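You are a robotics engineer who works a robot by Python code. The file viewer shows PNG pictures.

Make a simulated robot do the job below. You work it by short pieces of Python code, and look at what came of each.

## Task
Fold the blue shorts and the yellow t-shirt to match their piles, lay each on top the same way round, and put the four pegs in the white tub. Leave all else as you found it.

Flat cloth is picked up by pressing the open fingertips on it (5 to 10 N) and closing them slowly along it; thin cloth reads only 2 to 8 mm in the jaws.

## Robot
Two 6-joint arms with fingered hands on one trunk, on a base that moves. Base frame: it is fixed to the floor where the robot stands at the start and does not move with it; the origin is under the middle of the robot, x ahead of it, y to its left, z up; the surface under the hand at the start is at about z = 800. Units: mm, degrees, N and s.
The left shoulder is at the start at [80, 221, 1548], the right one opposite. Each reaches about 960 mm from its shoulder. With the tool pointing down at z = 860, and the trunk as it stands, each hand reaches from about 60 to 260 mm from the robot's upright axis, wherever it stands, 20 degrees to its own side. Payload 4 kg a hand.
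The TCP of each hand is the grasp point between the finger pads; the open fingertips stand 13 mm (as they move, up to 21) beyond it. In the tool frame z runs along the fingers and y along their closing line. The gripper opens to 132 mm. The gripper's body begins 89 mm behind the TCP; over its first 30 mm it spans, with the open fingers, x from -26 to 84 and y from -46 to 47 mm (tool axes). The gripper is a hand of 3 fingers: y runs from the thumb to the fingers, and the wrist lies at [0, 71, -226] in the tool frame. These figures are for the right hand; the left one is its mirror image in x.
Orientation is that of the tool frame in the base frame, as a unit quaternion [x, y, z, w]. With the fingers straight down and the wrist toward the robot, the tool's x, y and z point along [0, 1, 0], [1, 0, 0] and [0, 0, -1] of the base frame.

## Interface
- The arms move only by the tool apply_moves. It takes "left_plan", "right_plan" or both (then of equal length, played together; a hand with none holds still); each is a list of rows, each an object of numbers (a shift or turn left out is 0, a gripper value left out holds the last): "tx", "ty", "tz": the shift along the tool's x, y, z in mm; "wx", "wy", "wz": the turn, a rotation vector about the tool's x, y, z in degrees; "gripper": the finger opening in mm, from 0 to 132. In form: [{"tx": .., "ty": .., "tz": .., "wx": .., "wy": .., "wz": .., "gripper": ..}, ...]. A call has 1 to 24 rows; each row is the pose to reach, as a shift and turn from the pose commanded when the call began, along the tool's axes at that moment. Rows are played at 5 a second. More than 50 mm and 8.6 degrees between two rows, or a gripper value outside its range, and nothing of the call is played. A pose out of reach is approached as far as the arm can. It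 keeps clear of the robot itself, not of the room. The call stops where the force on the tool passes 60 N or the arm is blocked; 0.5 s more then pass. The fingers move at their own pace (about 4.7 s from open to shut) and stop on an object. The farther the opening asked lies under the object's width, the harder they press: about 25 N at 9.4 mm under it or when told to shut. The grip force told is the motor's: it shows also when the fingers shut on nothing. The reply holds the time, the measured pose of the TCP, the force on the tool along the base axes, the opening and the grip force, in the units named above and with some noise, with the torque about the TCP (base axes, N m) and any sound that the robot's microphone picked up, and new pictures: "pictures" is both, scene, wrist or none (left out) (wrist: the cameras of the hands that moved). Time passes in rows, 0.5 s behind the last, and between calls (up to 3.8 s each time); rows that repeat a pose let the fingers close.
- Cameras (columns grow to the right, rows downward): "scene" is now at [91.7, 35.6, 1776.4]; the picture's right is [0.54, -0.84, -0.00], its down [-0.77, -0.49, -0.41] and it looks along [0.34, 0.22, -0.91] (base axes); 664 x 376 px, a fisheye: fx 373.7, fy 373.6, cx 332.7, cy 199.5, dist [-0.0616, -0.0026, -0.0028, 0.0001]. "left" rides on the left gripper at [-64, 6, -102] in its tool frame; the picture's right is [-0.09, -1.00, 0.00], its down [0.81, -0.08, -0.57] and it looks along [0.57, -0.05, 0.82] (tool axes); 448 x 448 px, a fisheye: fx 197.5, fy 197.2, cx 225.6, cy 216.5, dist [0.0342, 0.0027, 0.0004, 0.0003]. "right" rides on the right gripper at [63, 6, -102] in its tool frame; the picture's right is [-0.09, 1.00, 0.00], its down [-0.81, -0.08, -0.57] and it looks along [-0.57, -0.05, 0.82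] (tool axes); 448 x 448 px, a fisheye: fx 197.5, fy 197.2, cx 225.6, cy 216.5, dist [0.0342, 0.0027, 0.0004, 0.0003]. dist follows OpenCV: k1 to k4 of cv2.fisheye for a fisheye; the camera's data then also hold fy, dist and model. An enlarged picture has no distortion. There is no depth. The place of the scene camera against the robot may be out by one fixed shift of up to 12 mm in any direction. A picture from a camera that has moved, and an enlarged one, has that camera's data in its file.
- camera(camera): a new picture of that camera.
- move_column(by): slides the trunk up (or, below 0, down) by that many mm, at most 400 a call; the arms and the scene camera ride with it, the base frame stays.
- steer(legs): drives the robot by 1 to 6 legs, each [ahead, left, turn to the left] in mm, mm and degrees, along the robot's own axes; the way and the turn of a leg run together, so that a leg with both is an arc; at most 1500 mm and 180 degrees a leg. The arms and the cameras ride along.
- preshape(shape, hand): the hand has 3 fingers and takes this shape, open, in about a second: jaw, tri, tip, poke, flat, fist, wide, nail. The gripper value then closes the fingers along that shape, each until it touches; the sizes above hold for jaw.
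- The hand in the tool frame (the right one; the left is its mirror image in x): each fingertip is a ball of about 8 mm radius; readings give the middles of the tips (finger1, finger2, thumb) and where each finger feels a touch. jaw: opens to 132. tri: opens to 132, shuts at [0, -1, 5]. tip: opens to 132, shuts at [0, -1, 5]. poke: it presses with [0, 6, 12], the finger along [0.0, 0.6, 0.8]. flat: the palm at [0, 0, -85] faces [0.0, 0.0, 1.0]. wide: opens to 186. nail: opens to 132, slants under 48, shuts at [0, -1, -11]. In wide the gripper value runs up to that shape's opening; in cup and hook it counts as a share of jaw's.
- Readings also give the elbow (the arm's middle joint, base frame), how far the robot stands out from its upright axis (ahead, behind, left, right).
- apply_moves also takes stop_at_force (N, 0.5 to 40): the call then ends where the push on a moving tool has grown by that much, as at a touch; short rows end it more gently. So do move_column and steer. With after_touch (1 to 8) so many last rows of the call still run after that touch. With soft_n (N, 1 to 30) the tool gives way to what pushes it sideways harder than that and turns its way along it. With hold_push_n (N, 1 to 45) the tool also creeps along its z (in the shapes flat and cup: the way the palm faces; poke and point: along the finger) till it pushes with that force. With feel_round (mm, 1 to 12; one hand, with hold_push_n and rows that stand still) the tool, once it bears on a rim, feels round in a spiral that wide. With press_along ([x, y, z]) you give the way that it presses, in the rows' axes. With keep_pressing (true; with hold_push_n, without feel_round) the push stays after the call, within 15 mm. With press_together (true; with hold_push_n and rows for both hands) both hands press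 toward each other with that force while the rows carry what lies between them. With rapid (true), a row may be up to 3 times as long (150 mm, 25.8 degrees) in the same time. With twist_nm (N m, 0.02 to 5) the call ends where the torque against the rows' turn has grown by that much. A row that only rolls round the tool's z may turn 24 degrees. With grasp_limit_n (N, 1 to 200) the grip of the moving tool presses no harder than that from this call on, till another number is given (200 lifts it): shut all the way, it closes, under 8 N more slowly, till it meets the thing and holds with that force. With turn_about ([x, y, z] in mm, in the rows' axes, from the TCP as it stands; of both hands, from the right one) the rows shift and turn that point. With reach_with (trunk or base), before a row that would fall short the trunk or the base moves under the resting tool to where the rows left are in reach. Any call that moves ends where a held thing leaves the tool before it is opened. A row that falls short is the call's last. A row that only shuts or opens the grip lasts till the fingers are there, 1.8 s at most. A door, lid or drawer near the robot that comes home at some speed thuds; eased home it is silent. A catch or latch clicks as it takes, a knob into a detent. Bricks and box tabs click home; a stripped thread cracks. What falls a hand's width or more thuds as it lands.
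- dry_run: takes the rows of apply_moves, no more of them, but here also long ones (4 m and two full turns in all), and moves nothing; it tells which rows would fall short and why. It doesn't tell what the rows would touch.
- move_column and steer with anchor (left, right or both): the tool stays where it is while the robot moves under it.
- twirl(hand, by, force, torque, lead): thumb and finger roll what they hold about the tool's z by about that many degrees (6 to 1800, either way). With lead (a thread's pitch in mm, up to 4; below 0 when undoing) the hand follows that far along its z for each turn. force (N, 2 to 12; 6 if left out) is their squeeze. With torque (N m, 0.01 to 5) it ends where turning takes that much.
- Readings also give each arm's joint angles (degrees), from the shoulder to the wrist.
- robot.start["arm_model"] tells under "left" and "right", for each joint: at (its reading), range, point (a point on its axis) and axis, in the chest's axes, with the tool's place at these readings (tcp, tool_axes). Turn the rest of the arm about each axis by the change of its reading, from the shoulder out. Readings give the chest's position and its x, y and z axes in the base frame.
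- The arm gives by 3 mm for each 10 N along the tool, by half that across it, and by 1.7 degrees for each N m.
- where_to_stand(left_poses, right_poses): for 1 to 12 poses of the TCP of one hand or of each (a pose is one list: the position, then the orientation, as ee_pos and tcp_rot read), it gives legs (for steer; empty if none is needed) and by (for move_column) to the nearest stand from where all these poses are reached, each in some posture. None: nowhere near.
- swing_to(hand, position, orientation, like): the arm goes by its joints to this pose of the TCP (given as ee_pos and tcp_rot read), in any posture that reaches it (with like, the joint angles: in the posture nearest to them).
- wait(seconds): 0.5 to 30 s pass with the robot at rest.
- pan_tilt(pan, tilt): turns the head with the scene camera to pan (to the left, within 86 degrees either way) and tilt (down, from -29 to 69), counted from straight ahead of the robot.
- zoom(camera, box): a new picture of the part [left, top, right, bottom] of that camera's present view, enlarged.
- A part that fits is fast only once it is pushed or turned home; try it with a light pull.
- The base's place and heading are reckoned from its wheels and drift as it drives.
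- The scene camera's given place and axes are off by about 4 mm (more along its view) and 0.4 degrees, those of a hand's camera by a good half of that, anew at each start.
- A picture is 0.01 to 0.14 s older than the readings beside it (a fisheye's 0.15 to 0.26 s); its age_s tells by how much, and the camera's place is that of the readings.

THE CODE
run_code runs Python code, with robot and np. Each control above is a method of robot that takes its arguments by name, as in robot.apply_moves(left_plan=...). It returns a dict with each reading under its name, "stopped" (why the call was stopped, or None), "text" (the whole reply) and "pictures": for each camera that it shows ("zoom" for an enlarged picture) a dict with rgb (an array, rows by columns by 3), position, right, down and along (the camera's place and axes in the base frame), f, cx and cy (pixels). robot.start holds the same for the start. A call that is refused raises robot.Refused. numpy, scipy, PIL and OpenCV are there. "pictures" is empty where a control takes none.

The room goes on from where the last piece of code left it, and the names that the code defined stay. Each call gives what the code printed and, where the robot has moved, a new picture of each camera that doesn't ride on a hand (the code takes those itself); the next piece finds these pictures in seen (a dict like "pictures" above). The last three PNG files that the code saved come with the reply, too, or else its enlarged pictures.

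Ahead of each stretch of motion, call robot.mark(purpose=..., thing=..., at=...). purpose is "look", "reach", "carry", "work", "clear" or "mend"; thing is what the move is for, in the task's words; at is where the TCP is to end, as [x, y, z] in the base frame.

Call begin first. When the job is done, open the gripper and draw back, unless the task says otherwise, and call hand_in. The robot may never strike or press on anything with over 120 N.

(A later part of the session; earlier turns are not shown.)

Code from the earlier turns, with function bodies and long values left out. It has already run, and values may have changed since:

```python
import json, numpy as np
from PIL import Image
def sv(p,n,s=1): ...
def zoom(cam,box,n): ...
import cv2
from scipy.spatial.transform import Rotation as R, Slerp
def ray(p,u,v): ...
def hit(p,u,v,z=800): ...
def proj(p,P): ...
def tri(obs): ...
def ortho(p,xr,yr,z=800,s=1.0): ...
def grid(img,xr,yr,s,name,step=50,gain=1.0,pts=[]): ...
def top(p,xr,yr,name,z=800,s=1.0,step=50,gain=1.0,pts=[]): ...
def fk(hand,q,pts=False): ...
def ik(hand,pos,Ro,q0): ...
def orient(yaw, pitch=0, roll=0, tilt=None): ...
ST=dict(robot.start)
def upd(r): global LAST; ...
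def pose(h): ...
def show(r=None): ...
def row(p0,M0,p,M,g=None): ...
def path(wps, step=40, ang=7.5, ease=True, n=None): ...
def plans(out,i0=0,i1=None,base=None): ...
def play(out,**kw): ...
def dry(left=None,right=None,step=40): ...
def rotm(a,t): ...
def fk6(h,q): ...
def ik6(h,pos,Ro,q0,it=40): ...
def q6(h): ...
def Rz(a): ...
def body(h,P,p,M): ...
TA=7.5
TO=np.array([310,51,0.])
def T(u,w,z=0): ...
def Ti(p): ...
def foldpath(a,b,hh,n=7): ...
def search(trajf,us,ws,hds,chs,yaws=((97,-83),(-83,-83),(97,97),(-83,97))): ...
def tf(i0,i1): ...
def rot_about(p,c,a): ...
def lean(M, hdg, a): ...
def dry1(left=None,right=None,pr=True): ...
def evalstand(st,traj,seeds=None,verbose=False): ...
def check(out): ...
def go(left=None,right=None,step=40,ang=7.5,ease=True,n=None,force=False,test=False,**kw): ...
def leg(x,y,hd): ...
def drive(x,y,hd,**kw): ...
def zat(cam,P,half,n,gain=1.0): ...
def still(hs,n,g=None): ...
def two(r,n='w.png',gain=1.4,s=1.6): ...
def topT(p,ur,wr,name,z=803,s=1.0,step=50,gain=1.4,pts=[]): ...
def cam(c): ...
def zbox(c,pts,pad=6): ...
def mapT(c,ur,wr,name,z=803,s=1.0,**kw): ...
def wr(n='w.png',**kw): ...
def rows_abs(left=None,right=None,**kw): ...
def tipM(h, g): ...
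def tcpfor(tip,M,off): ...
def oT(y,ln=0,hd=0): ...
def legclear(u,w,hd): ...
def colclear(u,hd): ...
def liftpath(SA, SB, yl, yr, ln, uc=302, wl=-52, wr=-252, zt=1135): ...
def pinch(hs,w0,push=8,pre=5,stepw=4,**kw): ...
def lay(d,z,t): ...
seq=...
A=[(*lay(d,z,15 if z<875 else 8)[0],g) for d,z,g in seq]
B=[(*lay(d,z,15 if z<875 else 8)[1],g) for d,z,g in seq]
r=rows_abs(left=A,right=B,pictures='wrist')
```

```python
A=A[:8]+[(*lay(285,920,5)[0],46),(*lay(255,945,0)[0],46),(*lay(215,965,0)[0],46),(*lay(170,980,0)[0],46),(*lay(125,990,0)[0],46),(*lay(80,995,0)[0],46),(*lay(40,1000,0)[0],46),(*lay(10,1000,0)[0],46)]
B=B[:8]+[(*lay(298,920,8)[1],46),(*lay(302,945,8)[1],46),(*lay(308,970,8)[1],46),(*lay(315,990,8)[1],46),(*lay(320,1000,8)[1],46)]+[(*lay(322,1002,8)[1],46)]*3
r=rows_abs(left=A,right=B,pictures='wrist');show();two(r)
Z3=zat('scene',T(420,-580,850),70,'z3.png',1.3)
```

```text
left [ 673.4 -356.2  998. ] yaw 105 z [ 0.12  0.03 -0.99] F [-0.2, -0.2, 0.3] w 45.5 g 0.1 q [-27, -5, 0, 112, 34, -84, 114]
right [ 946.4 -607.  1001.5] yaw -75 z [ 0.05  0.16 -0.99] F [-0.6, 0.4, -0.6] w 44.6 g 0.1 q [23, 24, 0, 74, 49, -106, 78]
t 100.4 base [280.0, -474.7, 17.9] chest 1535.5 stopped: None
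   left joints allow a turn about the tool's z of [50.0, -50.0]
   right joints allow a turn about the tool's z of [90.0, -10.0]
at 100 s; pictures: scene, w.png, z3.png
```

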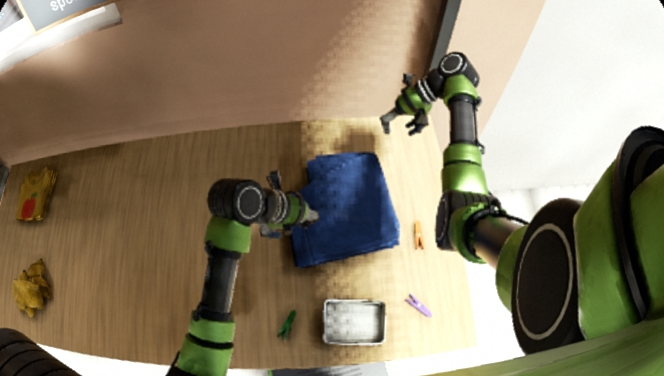

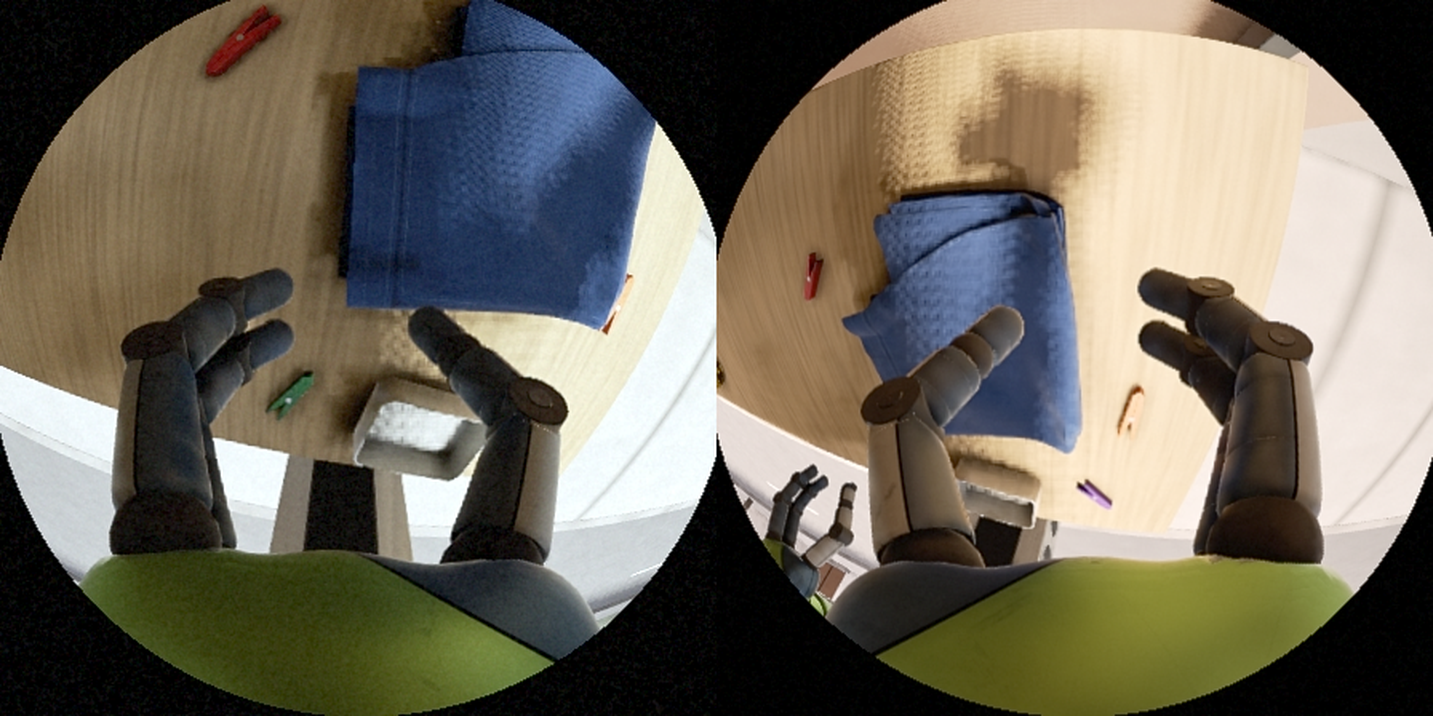

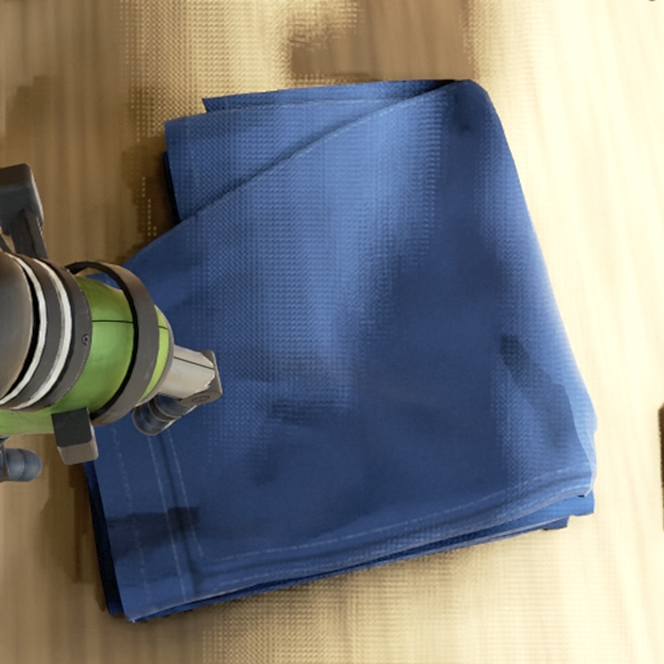

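```python
s=T(-130,330);robot.mark(purpose='reach',thing='yellow t-shirt',at=list(T(280,320,1000)))
r=drive(s[0],s[1],TA);show()
r=upd(robot.pan_tilt(pan=15,tilt=66))
ZH=mapT('scene',(30,330),(380,680),'t.png',z=830,s=3,gain=1.4)
ZY=mapT('scene',(430,730),(470,770),'t2.png',z=835,s=3,gain=1.4)
Z1=zat('left',T(180,520,830),55,'z1.png',1.5)
```

```text
leg [ 45.3 847.8 -10.4]
left [544.2 415.8 998.1] yaw 95 z [ 0.13  0.01 -0.99] F [0.3, 0.2, 0.7] w 45.5 g 0.0 q [-27, -5, 0, 112, 34, -84, 114]
right [ 770.6  121.8 1001.7] yaw -84 z [ 0.07  0.15 -0.99] F [0.5, 0.4, 0.8] w 44.6 g 0.1 q [23, 24, 0, 74, 49, -106, 79]
t 105.2 base [137.4, 366.7, 8.3] chest 1535.5 stopped: None
at 107 s; pictures: scene, t.png, t2.png, z1.png
```

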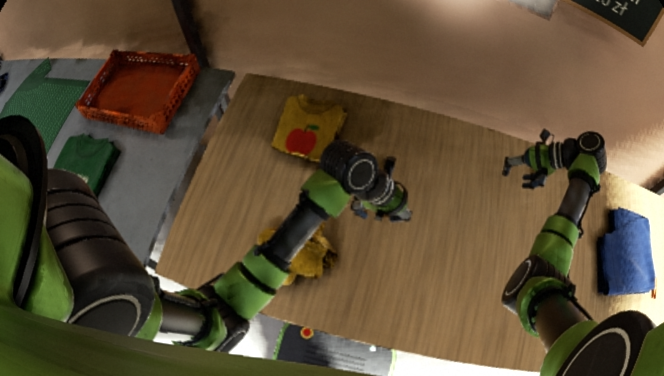

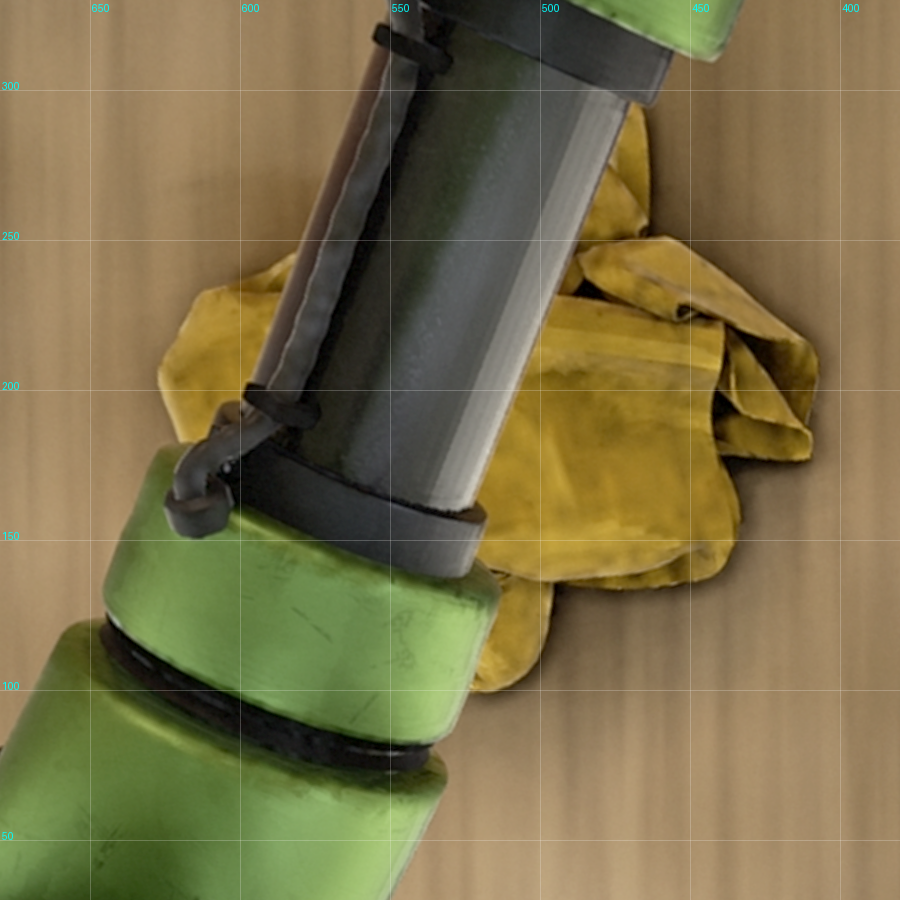

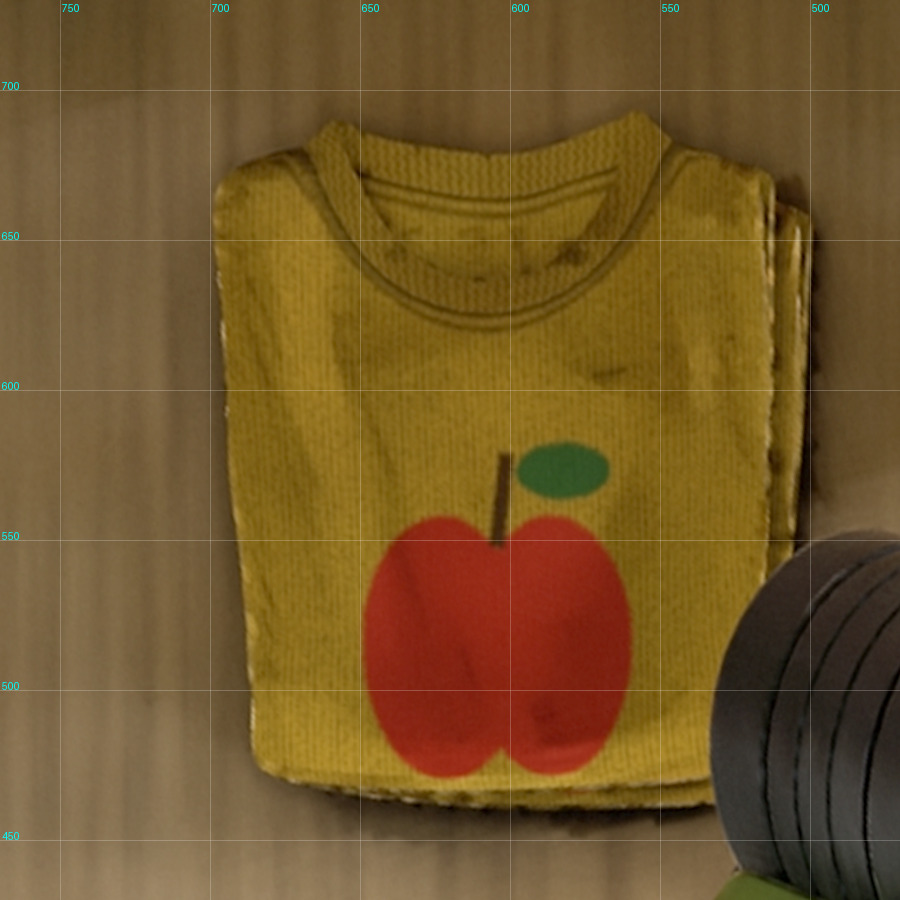

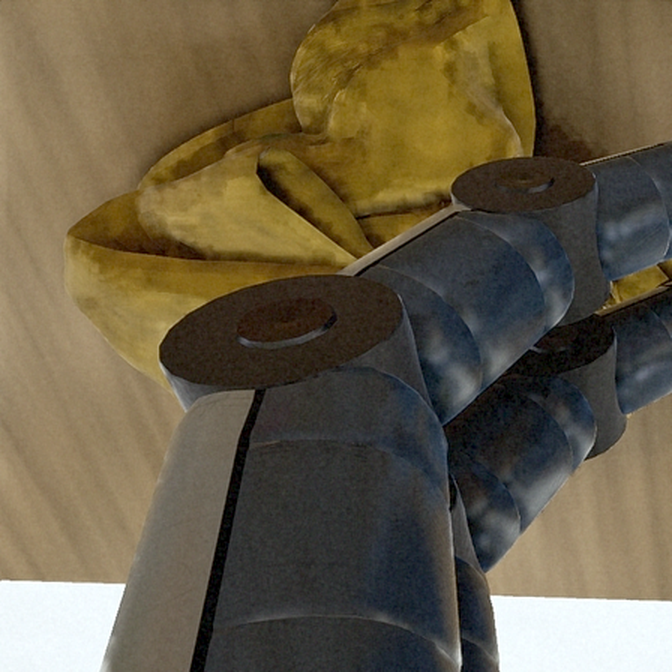

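```python
robot.mark(purpose='reach',thing='yellow t-shirt',at=list(T(150,540,990)))
r=go(left=[(T(150,540,990),oT(100,15,0),70)],pictures='wrist');show()
ZH=mapT('left',(60,340),(380,660),'t.png',z=830,s=3.2,gain=1.4)
ZH2=mapT('scene',(60,340),(380,660),'t2.png',z=830,s=3.2,gain=1.4)
Z1=zat('left',T(200,520,830),90,'z1.png',1.5)
```

```text
Traceback (most recent call last):
  File "code58", line 3, in <module>
    r=go(left=[(T(150,540,990),oT(100,15,0),70)],pictures='wrist');show()
  File "code19", line 16, in go
    if not ok and not force: raise Exception('not played: '+t)
                             ^^^^^^^^^^^^^^^^^^^^^^^^^^^^^^^^^
Exception: not played: left hand would fall short: row 7, 8 (row 7: the arm would meet the robot's body; short by 6.0 mm and 0.0 degrees; no clear posture reaches the last pose from here; it does with the base 71.0 mm ahead and 71.0 to the left; it does with the tool turned by [7.0, 13.0, 2.0] degrees about the base axes; with reach_with the robot looks for a place from which the rows are in reach)
at 107 s; pictures: scene
```

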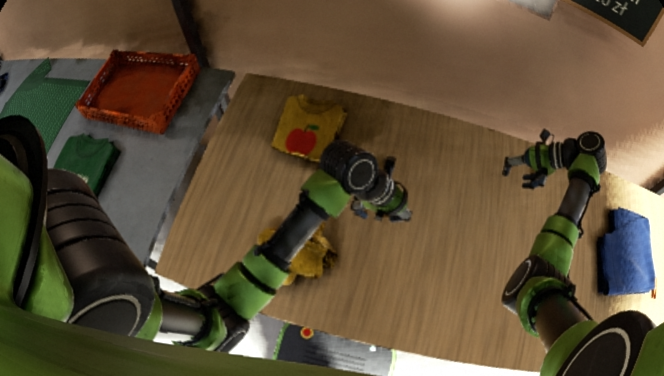

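```python
robot.mark(purpose='reach',thing='yellow t-shirt',at=list(T(200,530,1000)))
for cand in [(T(200,530,1000),oT(90,10,0),100),(T(230,530,1000),oT(90,10,0),100)]:
    if go(left=[cand],test=True):
        r=go(left=[cand],pictures='wrist');break
show()
ZH=mapT('left',(60,340),(380,660),'t.png',z=830,s=3.2,gain=1.4)
ZH2=mapT('scene',(60,340),(380,660),'t2.png',z=830,s=3.2,gain=1.4)
Z1=zat('left',T(200,520,830),90,'z1.png',1.5)
```

```text
7 rows every row is in reach
left [438.7 602.4 999.8] yaw 97 z [ 0.17  0.02 -0.99] F [0.2, 0.1, 0.4] w 101.3 g 0.2 q [11, -25, 0, 128, 42, -100, 84]
right [ 770.6  123.3 1002.2] yaw -84 z [ 0.08  0.15 -0.99] F [0.6, 0.3, 0.9] w 44.6 g 0.0 q [23, 24, 0, 74, 49, -106, 79]
t 108.9 base [137.4, 366.9, 8.3] chest 1535.5 stopped: None
   left joints allow a turn about the tool's z of [20.0, -80.0]
at 109 s; pictures: scene, t.png, t2.png, z1.png
```

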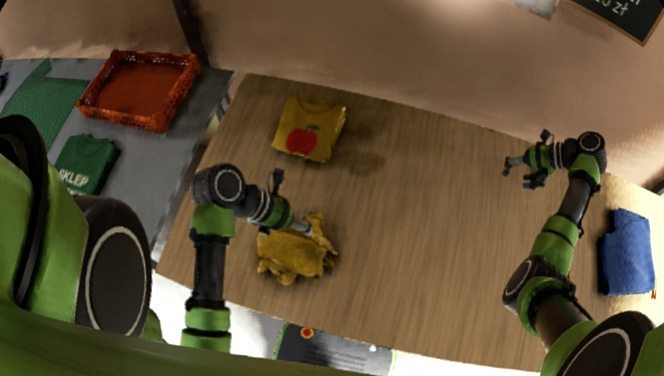

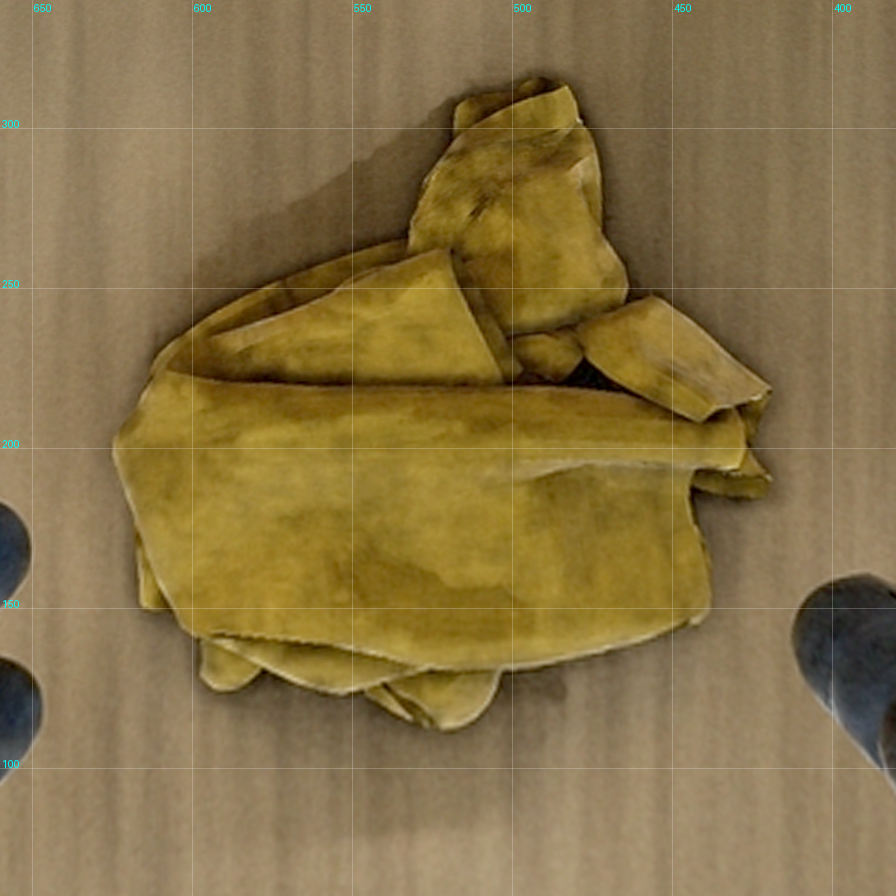

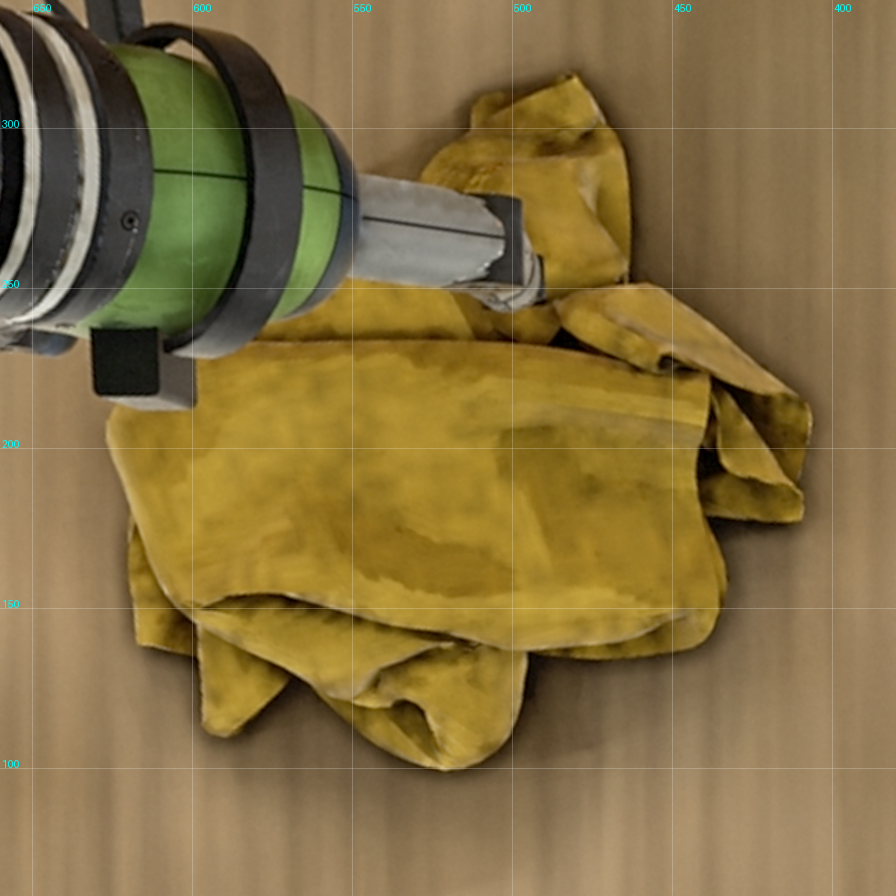

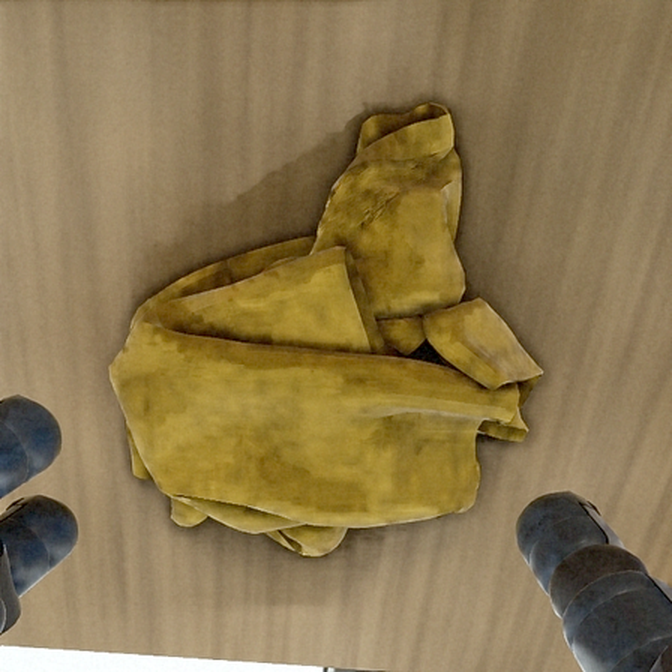

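```python
Z1=zat('left',T(280,497,825),38,'z1.png',1.3)
Z2=zat('left',T(205,455,830),38,'z2.png',1.3)
Z3=zat('scene',T(150,560,825),31,'z3.png',1.3)
```

```text
at 109 s; pictures: z1.png, z2.png, z3.png
```

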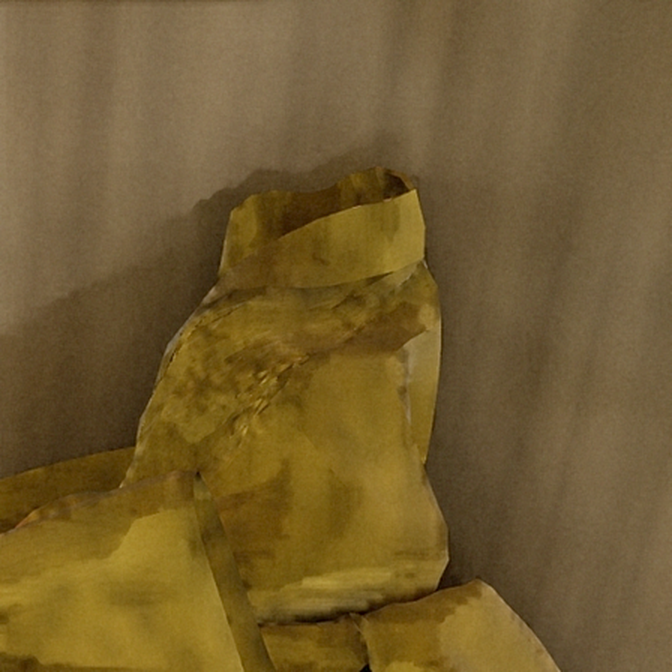

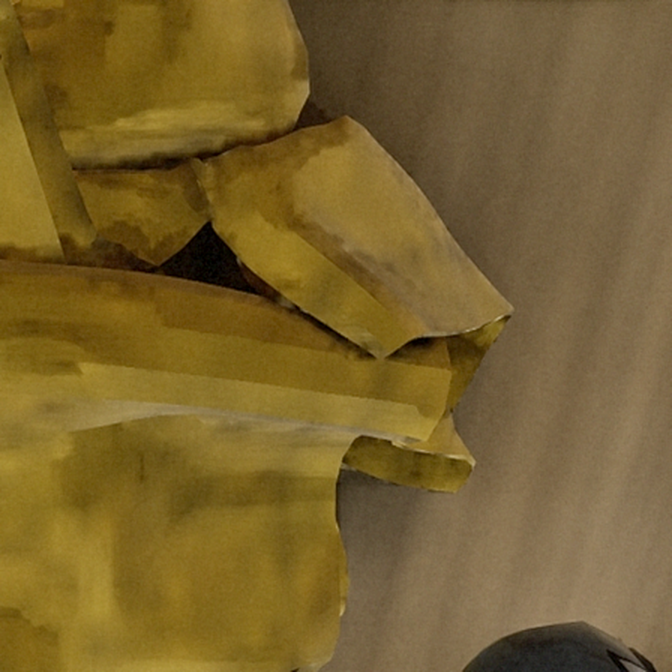

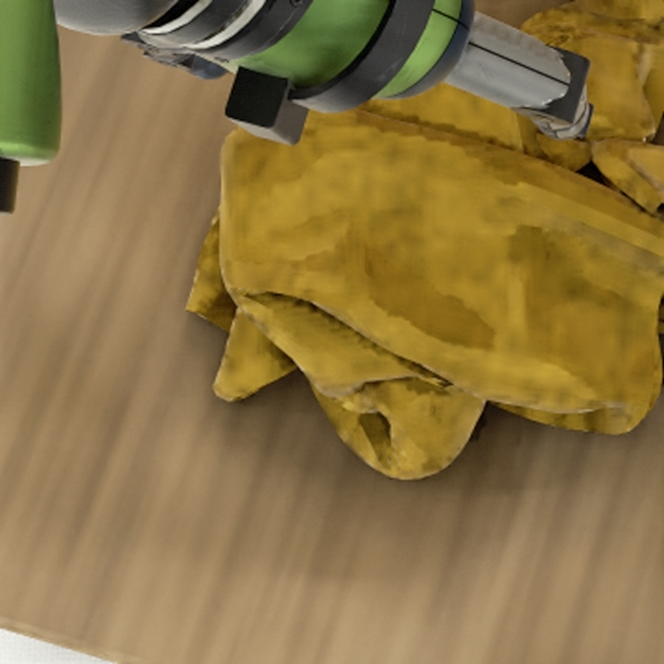

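```python
robot.mark(purpose='reach',thing='yellow t-shirt',at=list(T(296,495,818)))
r=go(left=[(T(290,498,900),oT(90),62),(T(296,495,850),oT(90),62)],step=30,pictures='wrist');show();two(r,s=2)
topT(r['pictures']['left'],(200,360),(410,590),'t.png',z=812,s=4,pts=[Ti(pose('left')[0])],gain=1.4)
```

```text
left [540.3 580.9 851.1] yaw 97 z [ 0.01  0.   -1.  ] F [-0.1, 0.5, 0.3] w 62.0 g 0.1 q [1, -4, 0, 86, 40, -85, 84]
right [ 770.6  123.3 1002.1] yaw -84 z [ 0.08  0.15 -0.99] F [0.5, -0.1, 0.9] w 44.6 g 0.1 q [23, 24, 0, 74, 49, -106, 79]
t 111.0 base [137.4, 366.9, 8.3] chest 1535.5 stopped: None
   left joints allow a turn about the tool's z of [60.0, -70.0]
at 111 s; pictures: scene, w.png, t.png
```

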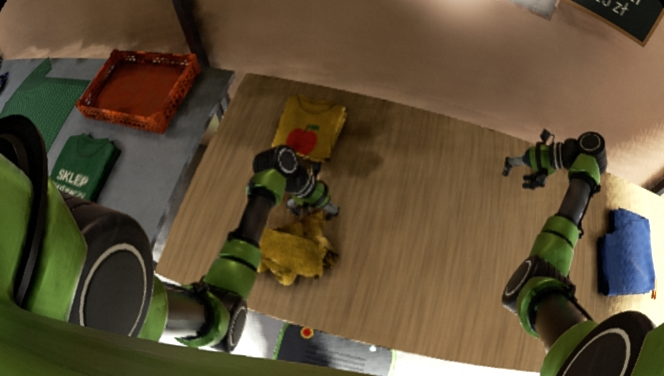

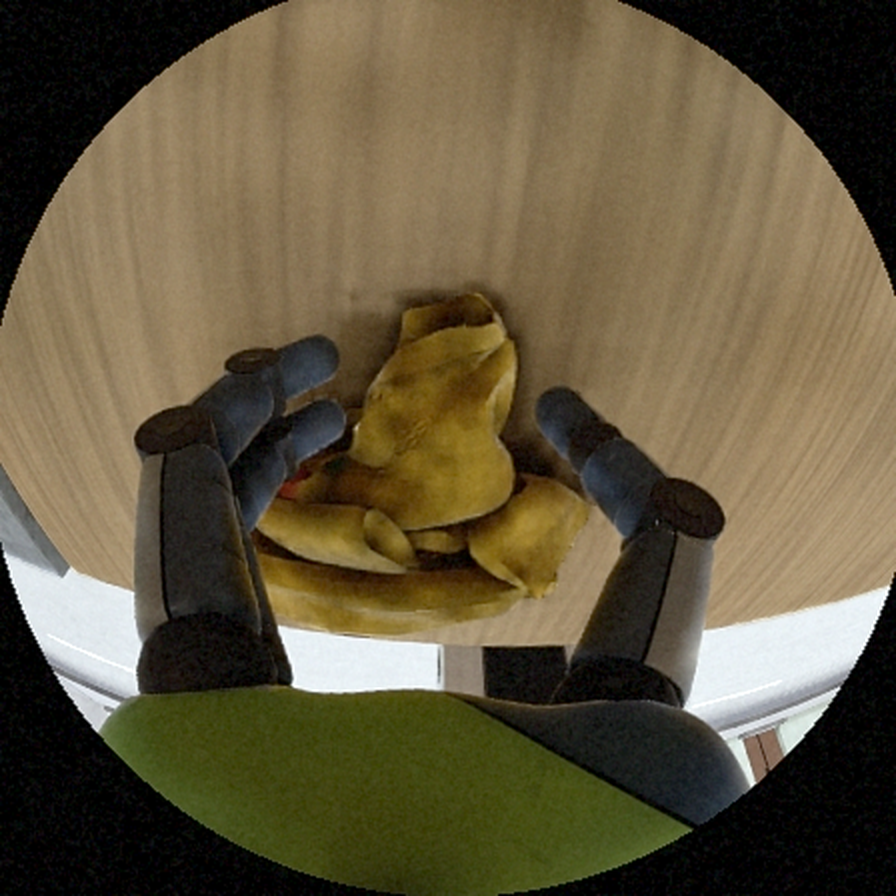

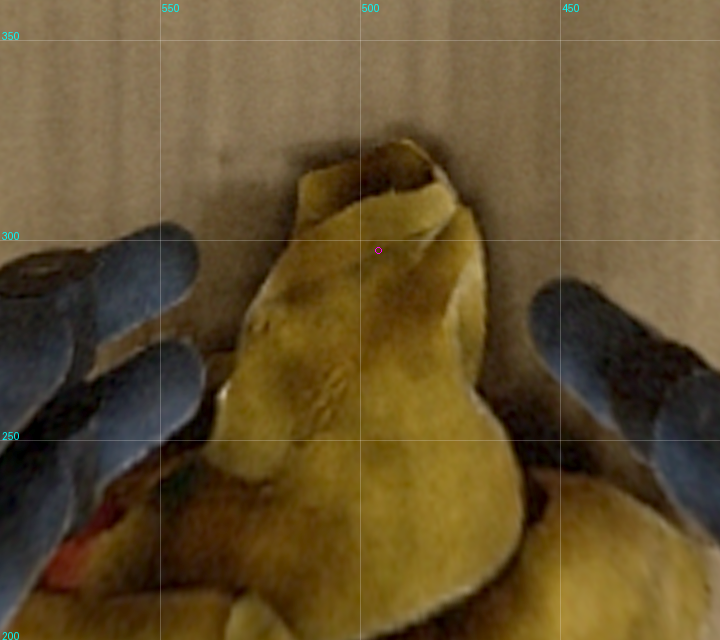

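```python
r=go(left=[(T(299,495,820),oT(90))],step=15)
robot.mark(purpose='work',thing='yellow t-shirt',at=list(T(299,495,813)))
r=pinch(['left'],62,push=5,pre=4,stepw=5.5);show();two(r,s=2)
```

```text
left [541.8 581.1 812.1] yaw 98 z [-0.  0. -1.] F [0.0, 2.1, 5.4] w 10.2 g 25.3 q [1, -1, 0, 77, 41, -80, 80]
right [ 770.2  123.5 1002.4] yaw -84 z [ 0.08  0.15 -0.99] F [0.3, 0.0, 0.9] w 44.6 g 0.0 q [23, 24, 0, 74, 49, -106, 79]
t 118.9 base [137.4, 366.9, 8.3] chest 1535.6 stopped: None
   left_mean force [0.0, 0.62, 3.85]
   left_touch [[-11.5, 5.7, 12.0], [10.3, 8.1, 11.7], None]
   right_mean force [0.35, 0.22, 0.87]
   left joints allow a turn about the tool's z of [270.0, -70.0]
at 119 s; pictures: scene, w.png
```

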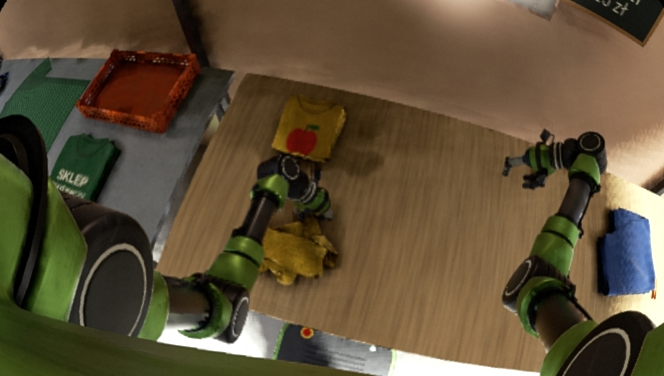

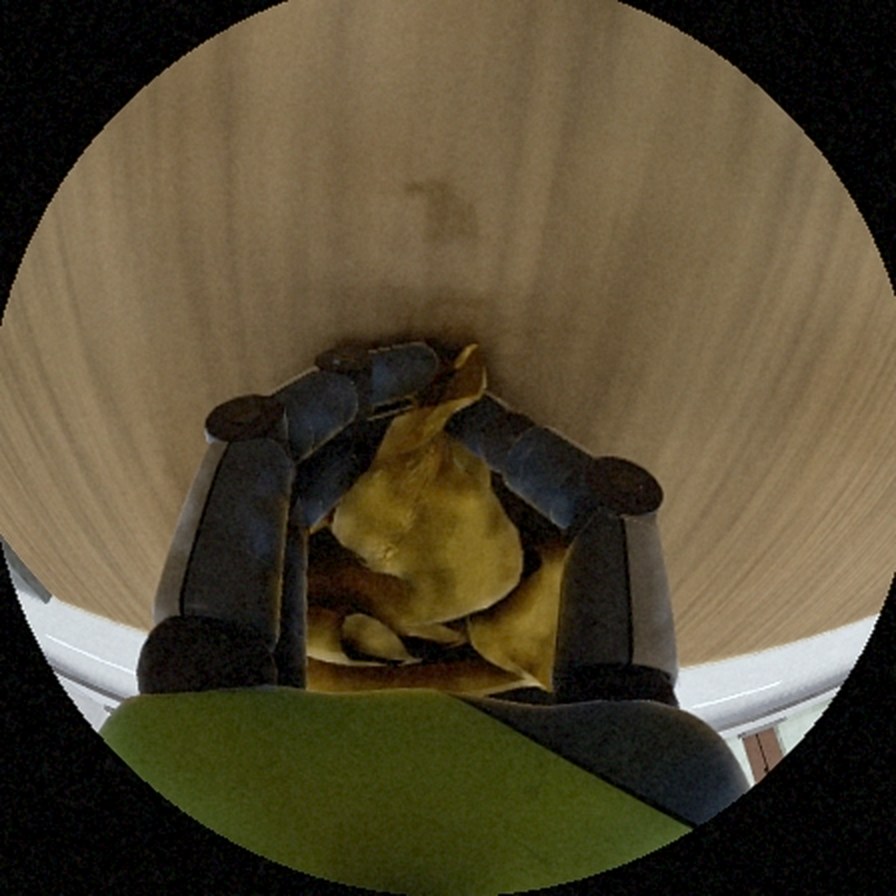

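```python
A=[(T(310,490,900),oT(90,5,0)),(T(350,440,1080),oT(90,25,-10)),(T(430,360,1250),oT(85,50,-15)),(T(470,330,1340),oT(80,60,-15))]
robot.mark(purpose='work',thing='yellow t-shirt',at=list(A[-1][0]))
st=(*ST['robot x, y, heading'],ST['chest position'][2]);print(evalstand(st,{'left':A},verbose=True))
r=go(left=A,step=32,pictures='wrist');show();r2=upd(robot.wait(seconds=1));W=wr()
Z3=zat('scene',T(470,330,1120),95,'z3.png',1.3)
```

```text
0 left [ -0.  -6.  96.  40. -87.  87.] 0.2 elbow z 1159
1 left [ -6.  -7. 124.  42. -88.  96.] 0.0 elbow z 1159
2 left [-15.   5. 130.  41. -81.  95.] 0.0 elbow z 1166
3 left [-18.  16. 129.  38. -83.  92.] 0.1 elbow z 1187
(0.2, 1000000000, 41, 15)
left [ 733.2  439.  1338.1] yaw 85 z [ 0.86 -0.11 -0.5 ] F [-0.1, 0.8, -0.4] w 9.9 g 25.5 q [-18, 16, 0, 130, 38, -83, 92]
right [ 770.7  122.9 1002. ] yaw -84 z [ 0.08  0.15 -0.99] F [0.0, -0.5, 1.0] w 44.6 g 0.0 q [23, 24, 0, 74, 49, -107, 79]
t 123.4 base [137.4, 366.9, 8.3] chest 1535.5 stopped: None
   left joints allow a turn about the tool's z of [40.0, -70.0]
at 125 s; pictures: scene, w.png, z3.png
```

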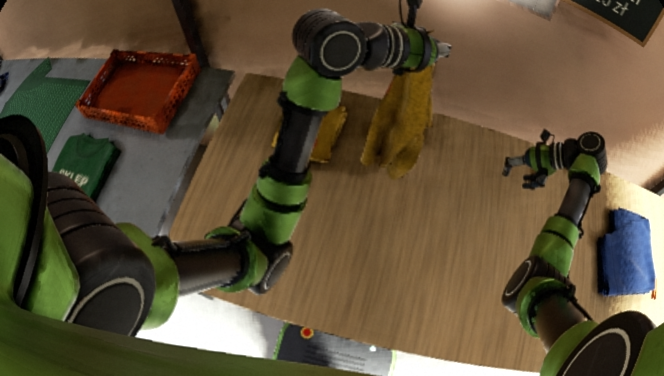

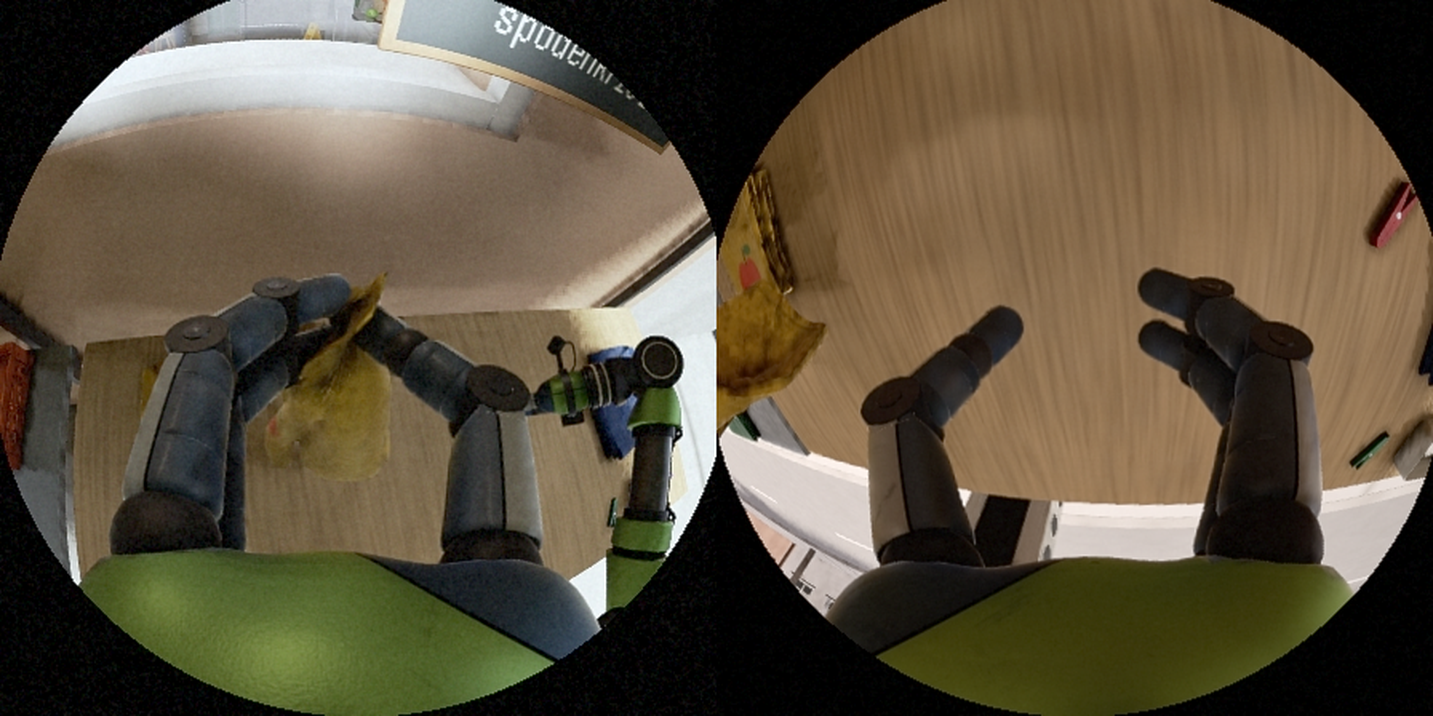

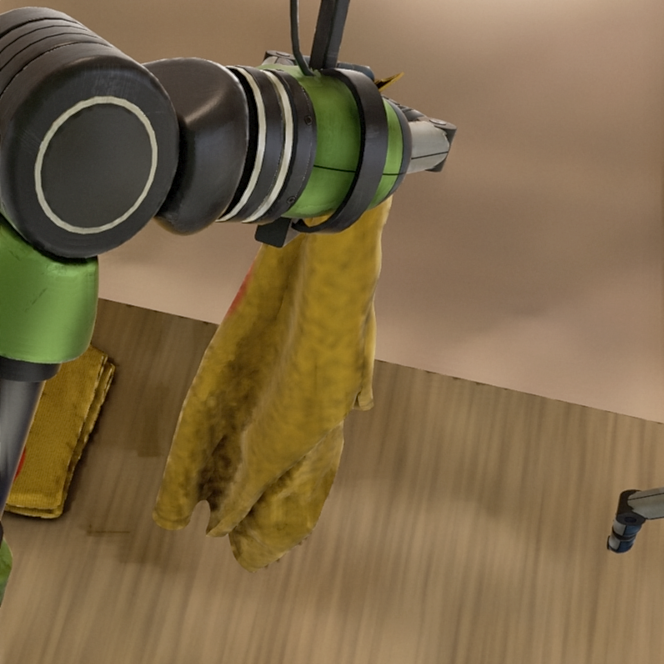

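```python
def oH(hd,ln,hand='right',roll=0):
    # fingers lean ln degrees from straight down toward table heading hd, camera side up
    M=lean(orient(hd+TA+(-90 if hand=='right' else 90)),hd+TA,ln)
    return M@R.from_euler('z',roll,degrees=True).as_matrix()
B=[(T(420,40,1110),oH(30,45),70),(T(370,110,1200),oH(60,80),70)]
robot.mark(purpose='reach',thing='yellow t-shirt',at=list(B[-1][0]))
print(evalstand(st,{'right':B},verbose=True))
r=go(right=B,pictures='wrist');show();two(r,s=2,gain=1.2)
Z2=zat('right',T(470,330,1150),130,'z2.png',1.3)
```

```text
0 right [  32.    9.  104.   64. -113.   43.] 39.9 elbow z 1171
1 right [  35.    9.   98.   96. -113.   23.] 145.5 elbow z 1172
(145.5, 1000000000, 82, 0)
Traceback (most recent call last):
  File "code64", line 9, in <module>
    r=go(right=B,pictures='wrist');show();two(r,s=2,gain=1.2)
  File "code19", line 16, in go
    if not ok and not force: raise Exception('not played: '+t)
                             ^^^^^^^^^^^^^^^^^^^^^^^^^^^^^^^^^
Exception: not played: right hand would fall short: row 6, 7, 8, 9, 10, 11, 12, 13, 14 (row 6: joint 5 at its end (1 is at the shoulder); short by 17.0 mm and 6.0 degrees; the last pose is in reach with the trunk moved by -300.0 mm; with reach_with the robot looks for a place from which the rows are in reach)
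at 125 s; pictures: scene
```

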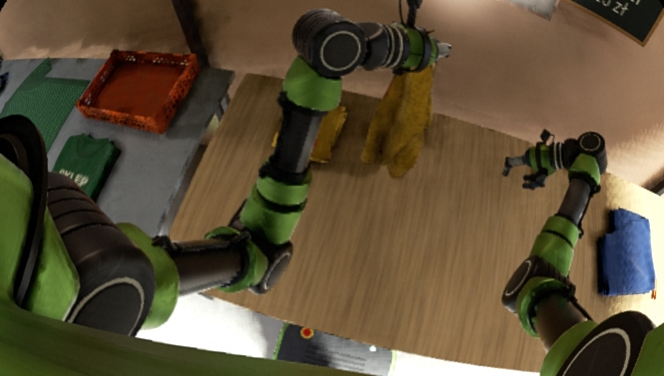

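```python
for u,w,z,hd,ln in[(330,170,1200,25,75),(330,150,1220,20,80),(360,160,1200,30,70),(300,200,1200,15,75),(380,150,1200,30,75)]:
    B=[(T(420,70,1100),oH(10,40),70),(T(u,w,z),oH(hd,ln),70)]
    print(u,w,z,hd,ln,evalstand(st,{'right':B,'left':[pose('left')]*2}),end=' ');go(right=B,test=True)
```

```text
330 170 1200 25 75 (0.0, 182, 19, 12) 11 rows every row is in reach
330 150 1220 20 80 (0.1, 183, 12, 12) 12 rows every row is in reach
360 160 1200 30 70 (0.0, 175, 37, 10) 11 rows every row is in reach
300 200 1200 15 75 (0.0, 171, 17, 6) 11 rows right hand would fall short: row 10, 11 (row 10: the arm would meet the robot's body; short by 45.0 mm and 7.0 degrees; the last pose is in reach with the trunk moved by 50.0 mm; with reach_with the robot looks for a place from which the rows are in reach)
380 150 1200 30 75 (0.0, 174, 40, 12) 12 rows every row is in reach
at 127 s; pictures: scene
```

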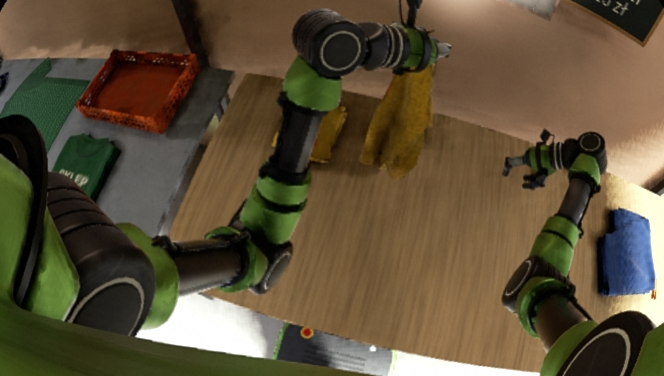

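```python
B=[(T(420,70,1100),oH(10,40),70),(T(370,150,1230),oH(30,80),70)]
robot.mark(purpose='reach',thing='yellow t-shirt',at=list(B[-1][0]))
r=go(right=B,pictures='wrist');show();two(r,s=2,gain=1.2)
Z2=zat('right',T(470,330,1170),125,'z2.png',1.3)
```

```text
left [ 733.3  439.6 1338.3] yaw 85 z [ 0.86 -0.11 -0.5 ] F [0.7, 0.4, -0.2] w 9.9 g 25.2 q [-18, 16, 0, 130, 38, -82, 92]
right [ 656.4  248.6 1230.4] yaw -53 z [ 0.79  0.59 -0.17] F [3.6, -0.8, -2.2] w 69.6 g 0.1 q [28, -11, 0, 126, 86, -100, 30]
t 130.3 base [137.4, 366.9, 8.3] chest 1535.5 stopped: None
   right joints allow a turn about the tool's z of [90.0, -200.0]
at 130 s; pictures: scene, w.png, z2.png
```

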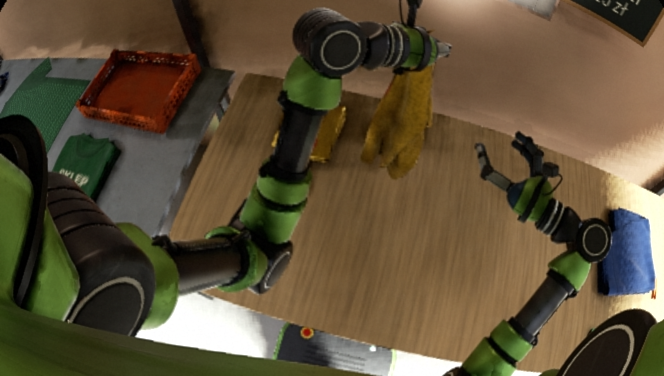

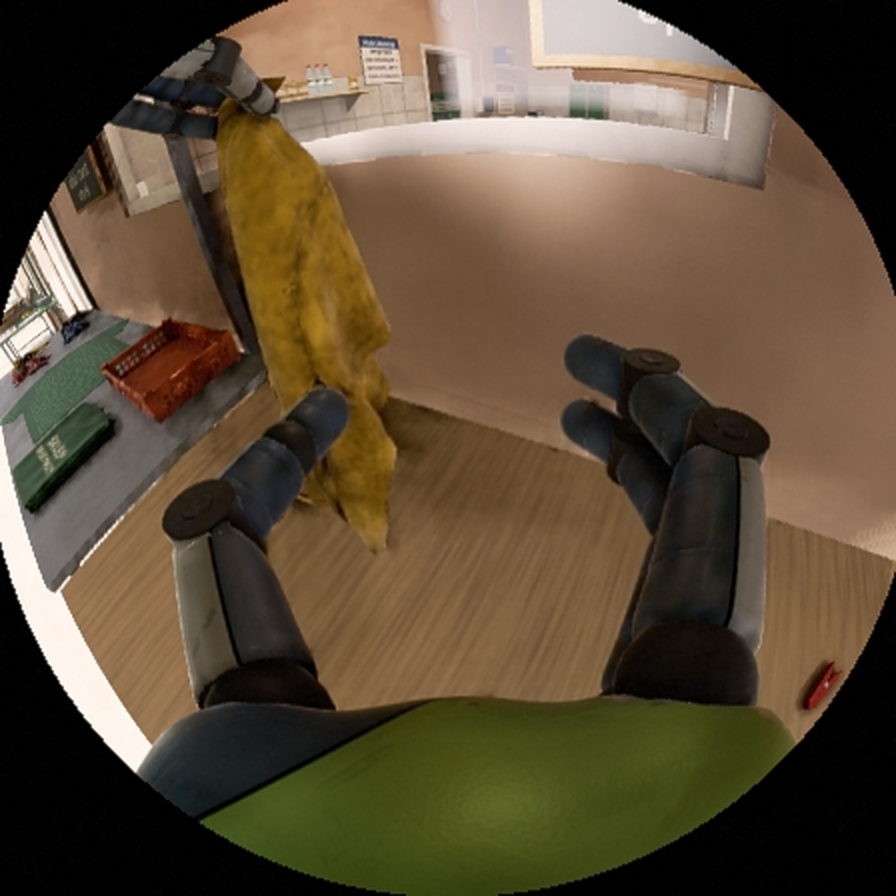

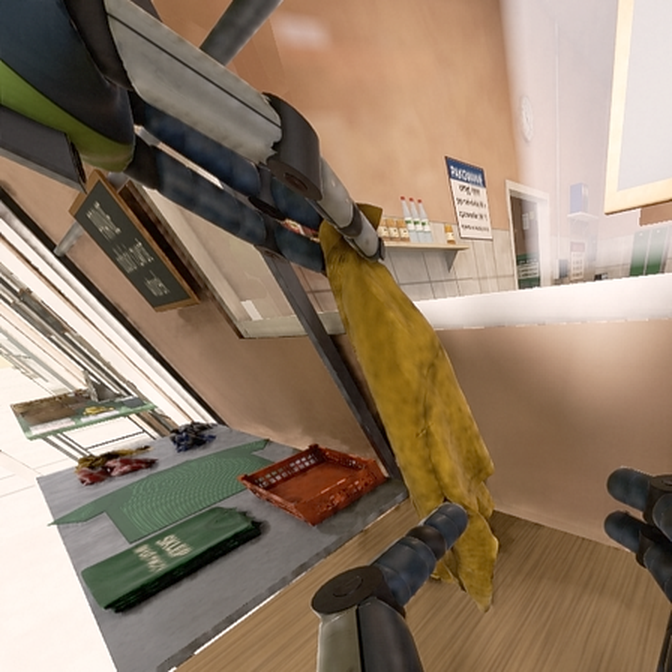

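```python
def side(p,c,hd,hr,zr,name,s=2,gain=1.3):
    # picture on the upright plane through c (u,w) that faces heading hd; columns run to the right
    rt=np.array([np.sin(np.radians(hd)),-np.cos(np.radians(hd))])
    zs=np.arange(zr[1],zr[0],-1/s);hs=np.arange(hr[0],hr[1],1/s);Z,H=np.meshgrid(zs,hs,indexing='ij')
    P=np.stack([c[0]+H*rt[0],c[1]+H*rt[1],Z],-1)@Rz(TA).T+TO
    uv=proj(p,P).astype(np.float32);img=cv2.remap(p['rgb'],uv[...,0],uv[...,1],cv2.INTER_CUBIC)
    grid(img,zr,(-hr[1],-hr[0]),s,name,50,gain);return img
Za=zoom('right',[85,25,215,155],'z1.png');Zb=zoom('right',[105,130,235,290],'z2.png')
for n in('z1.png','z2.png'):
    im=Image.open(n);im.resize((im.width*2,im.height*2),Image.LANCZOS).save(n)
Zc=zoom('scene',[345,60,460,185],'z3.png')
```

```text
at 130 s; pictures: z1.png, z2.png, z3.png
```

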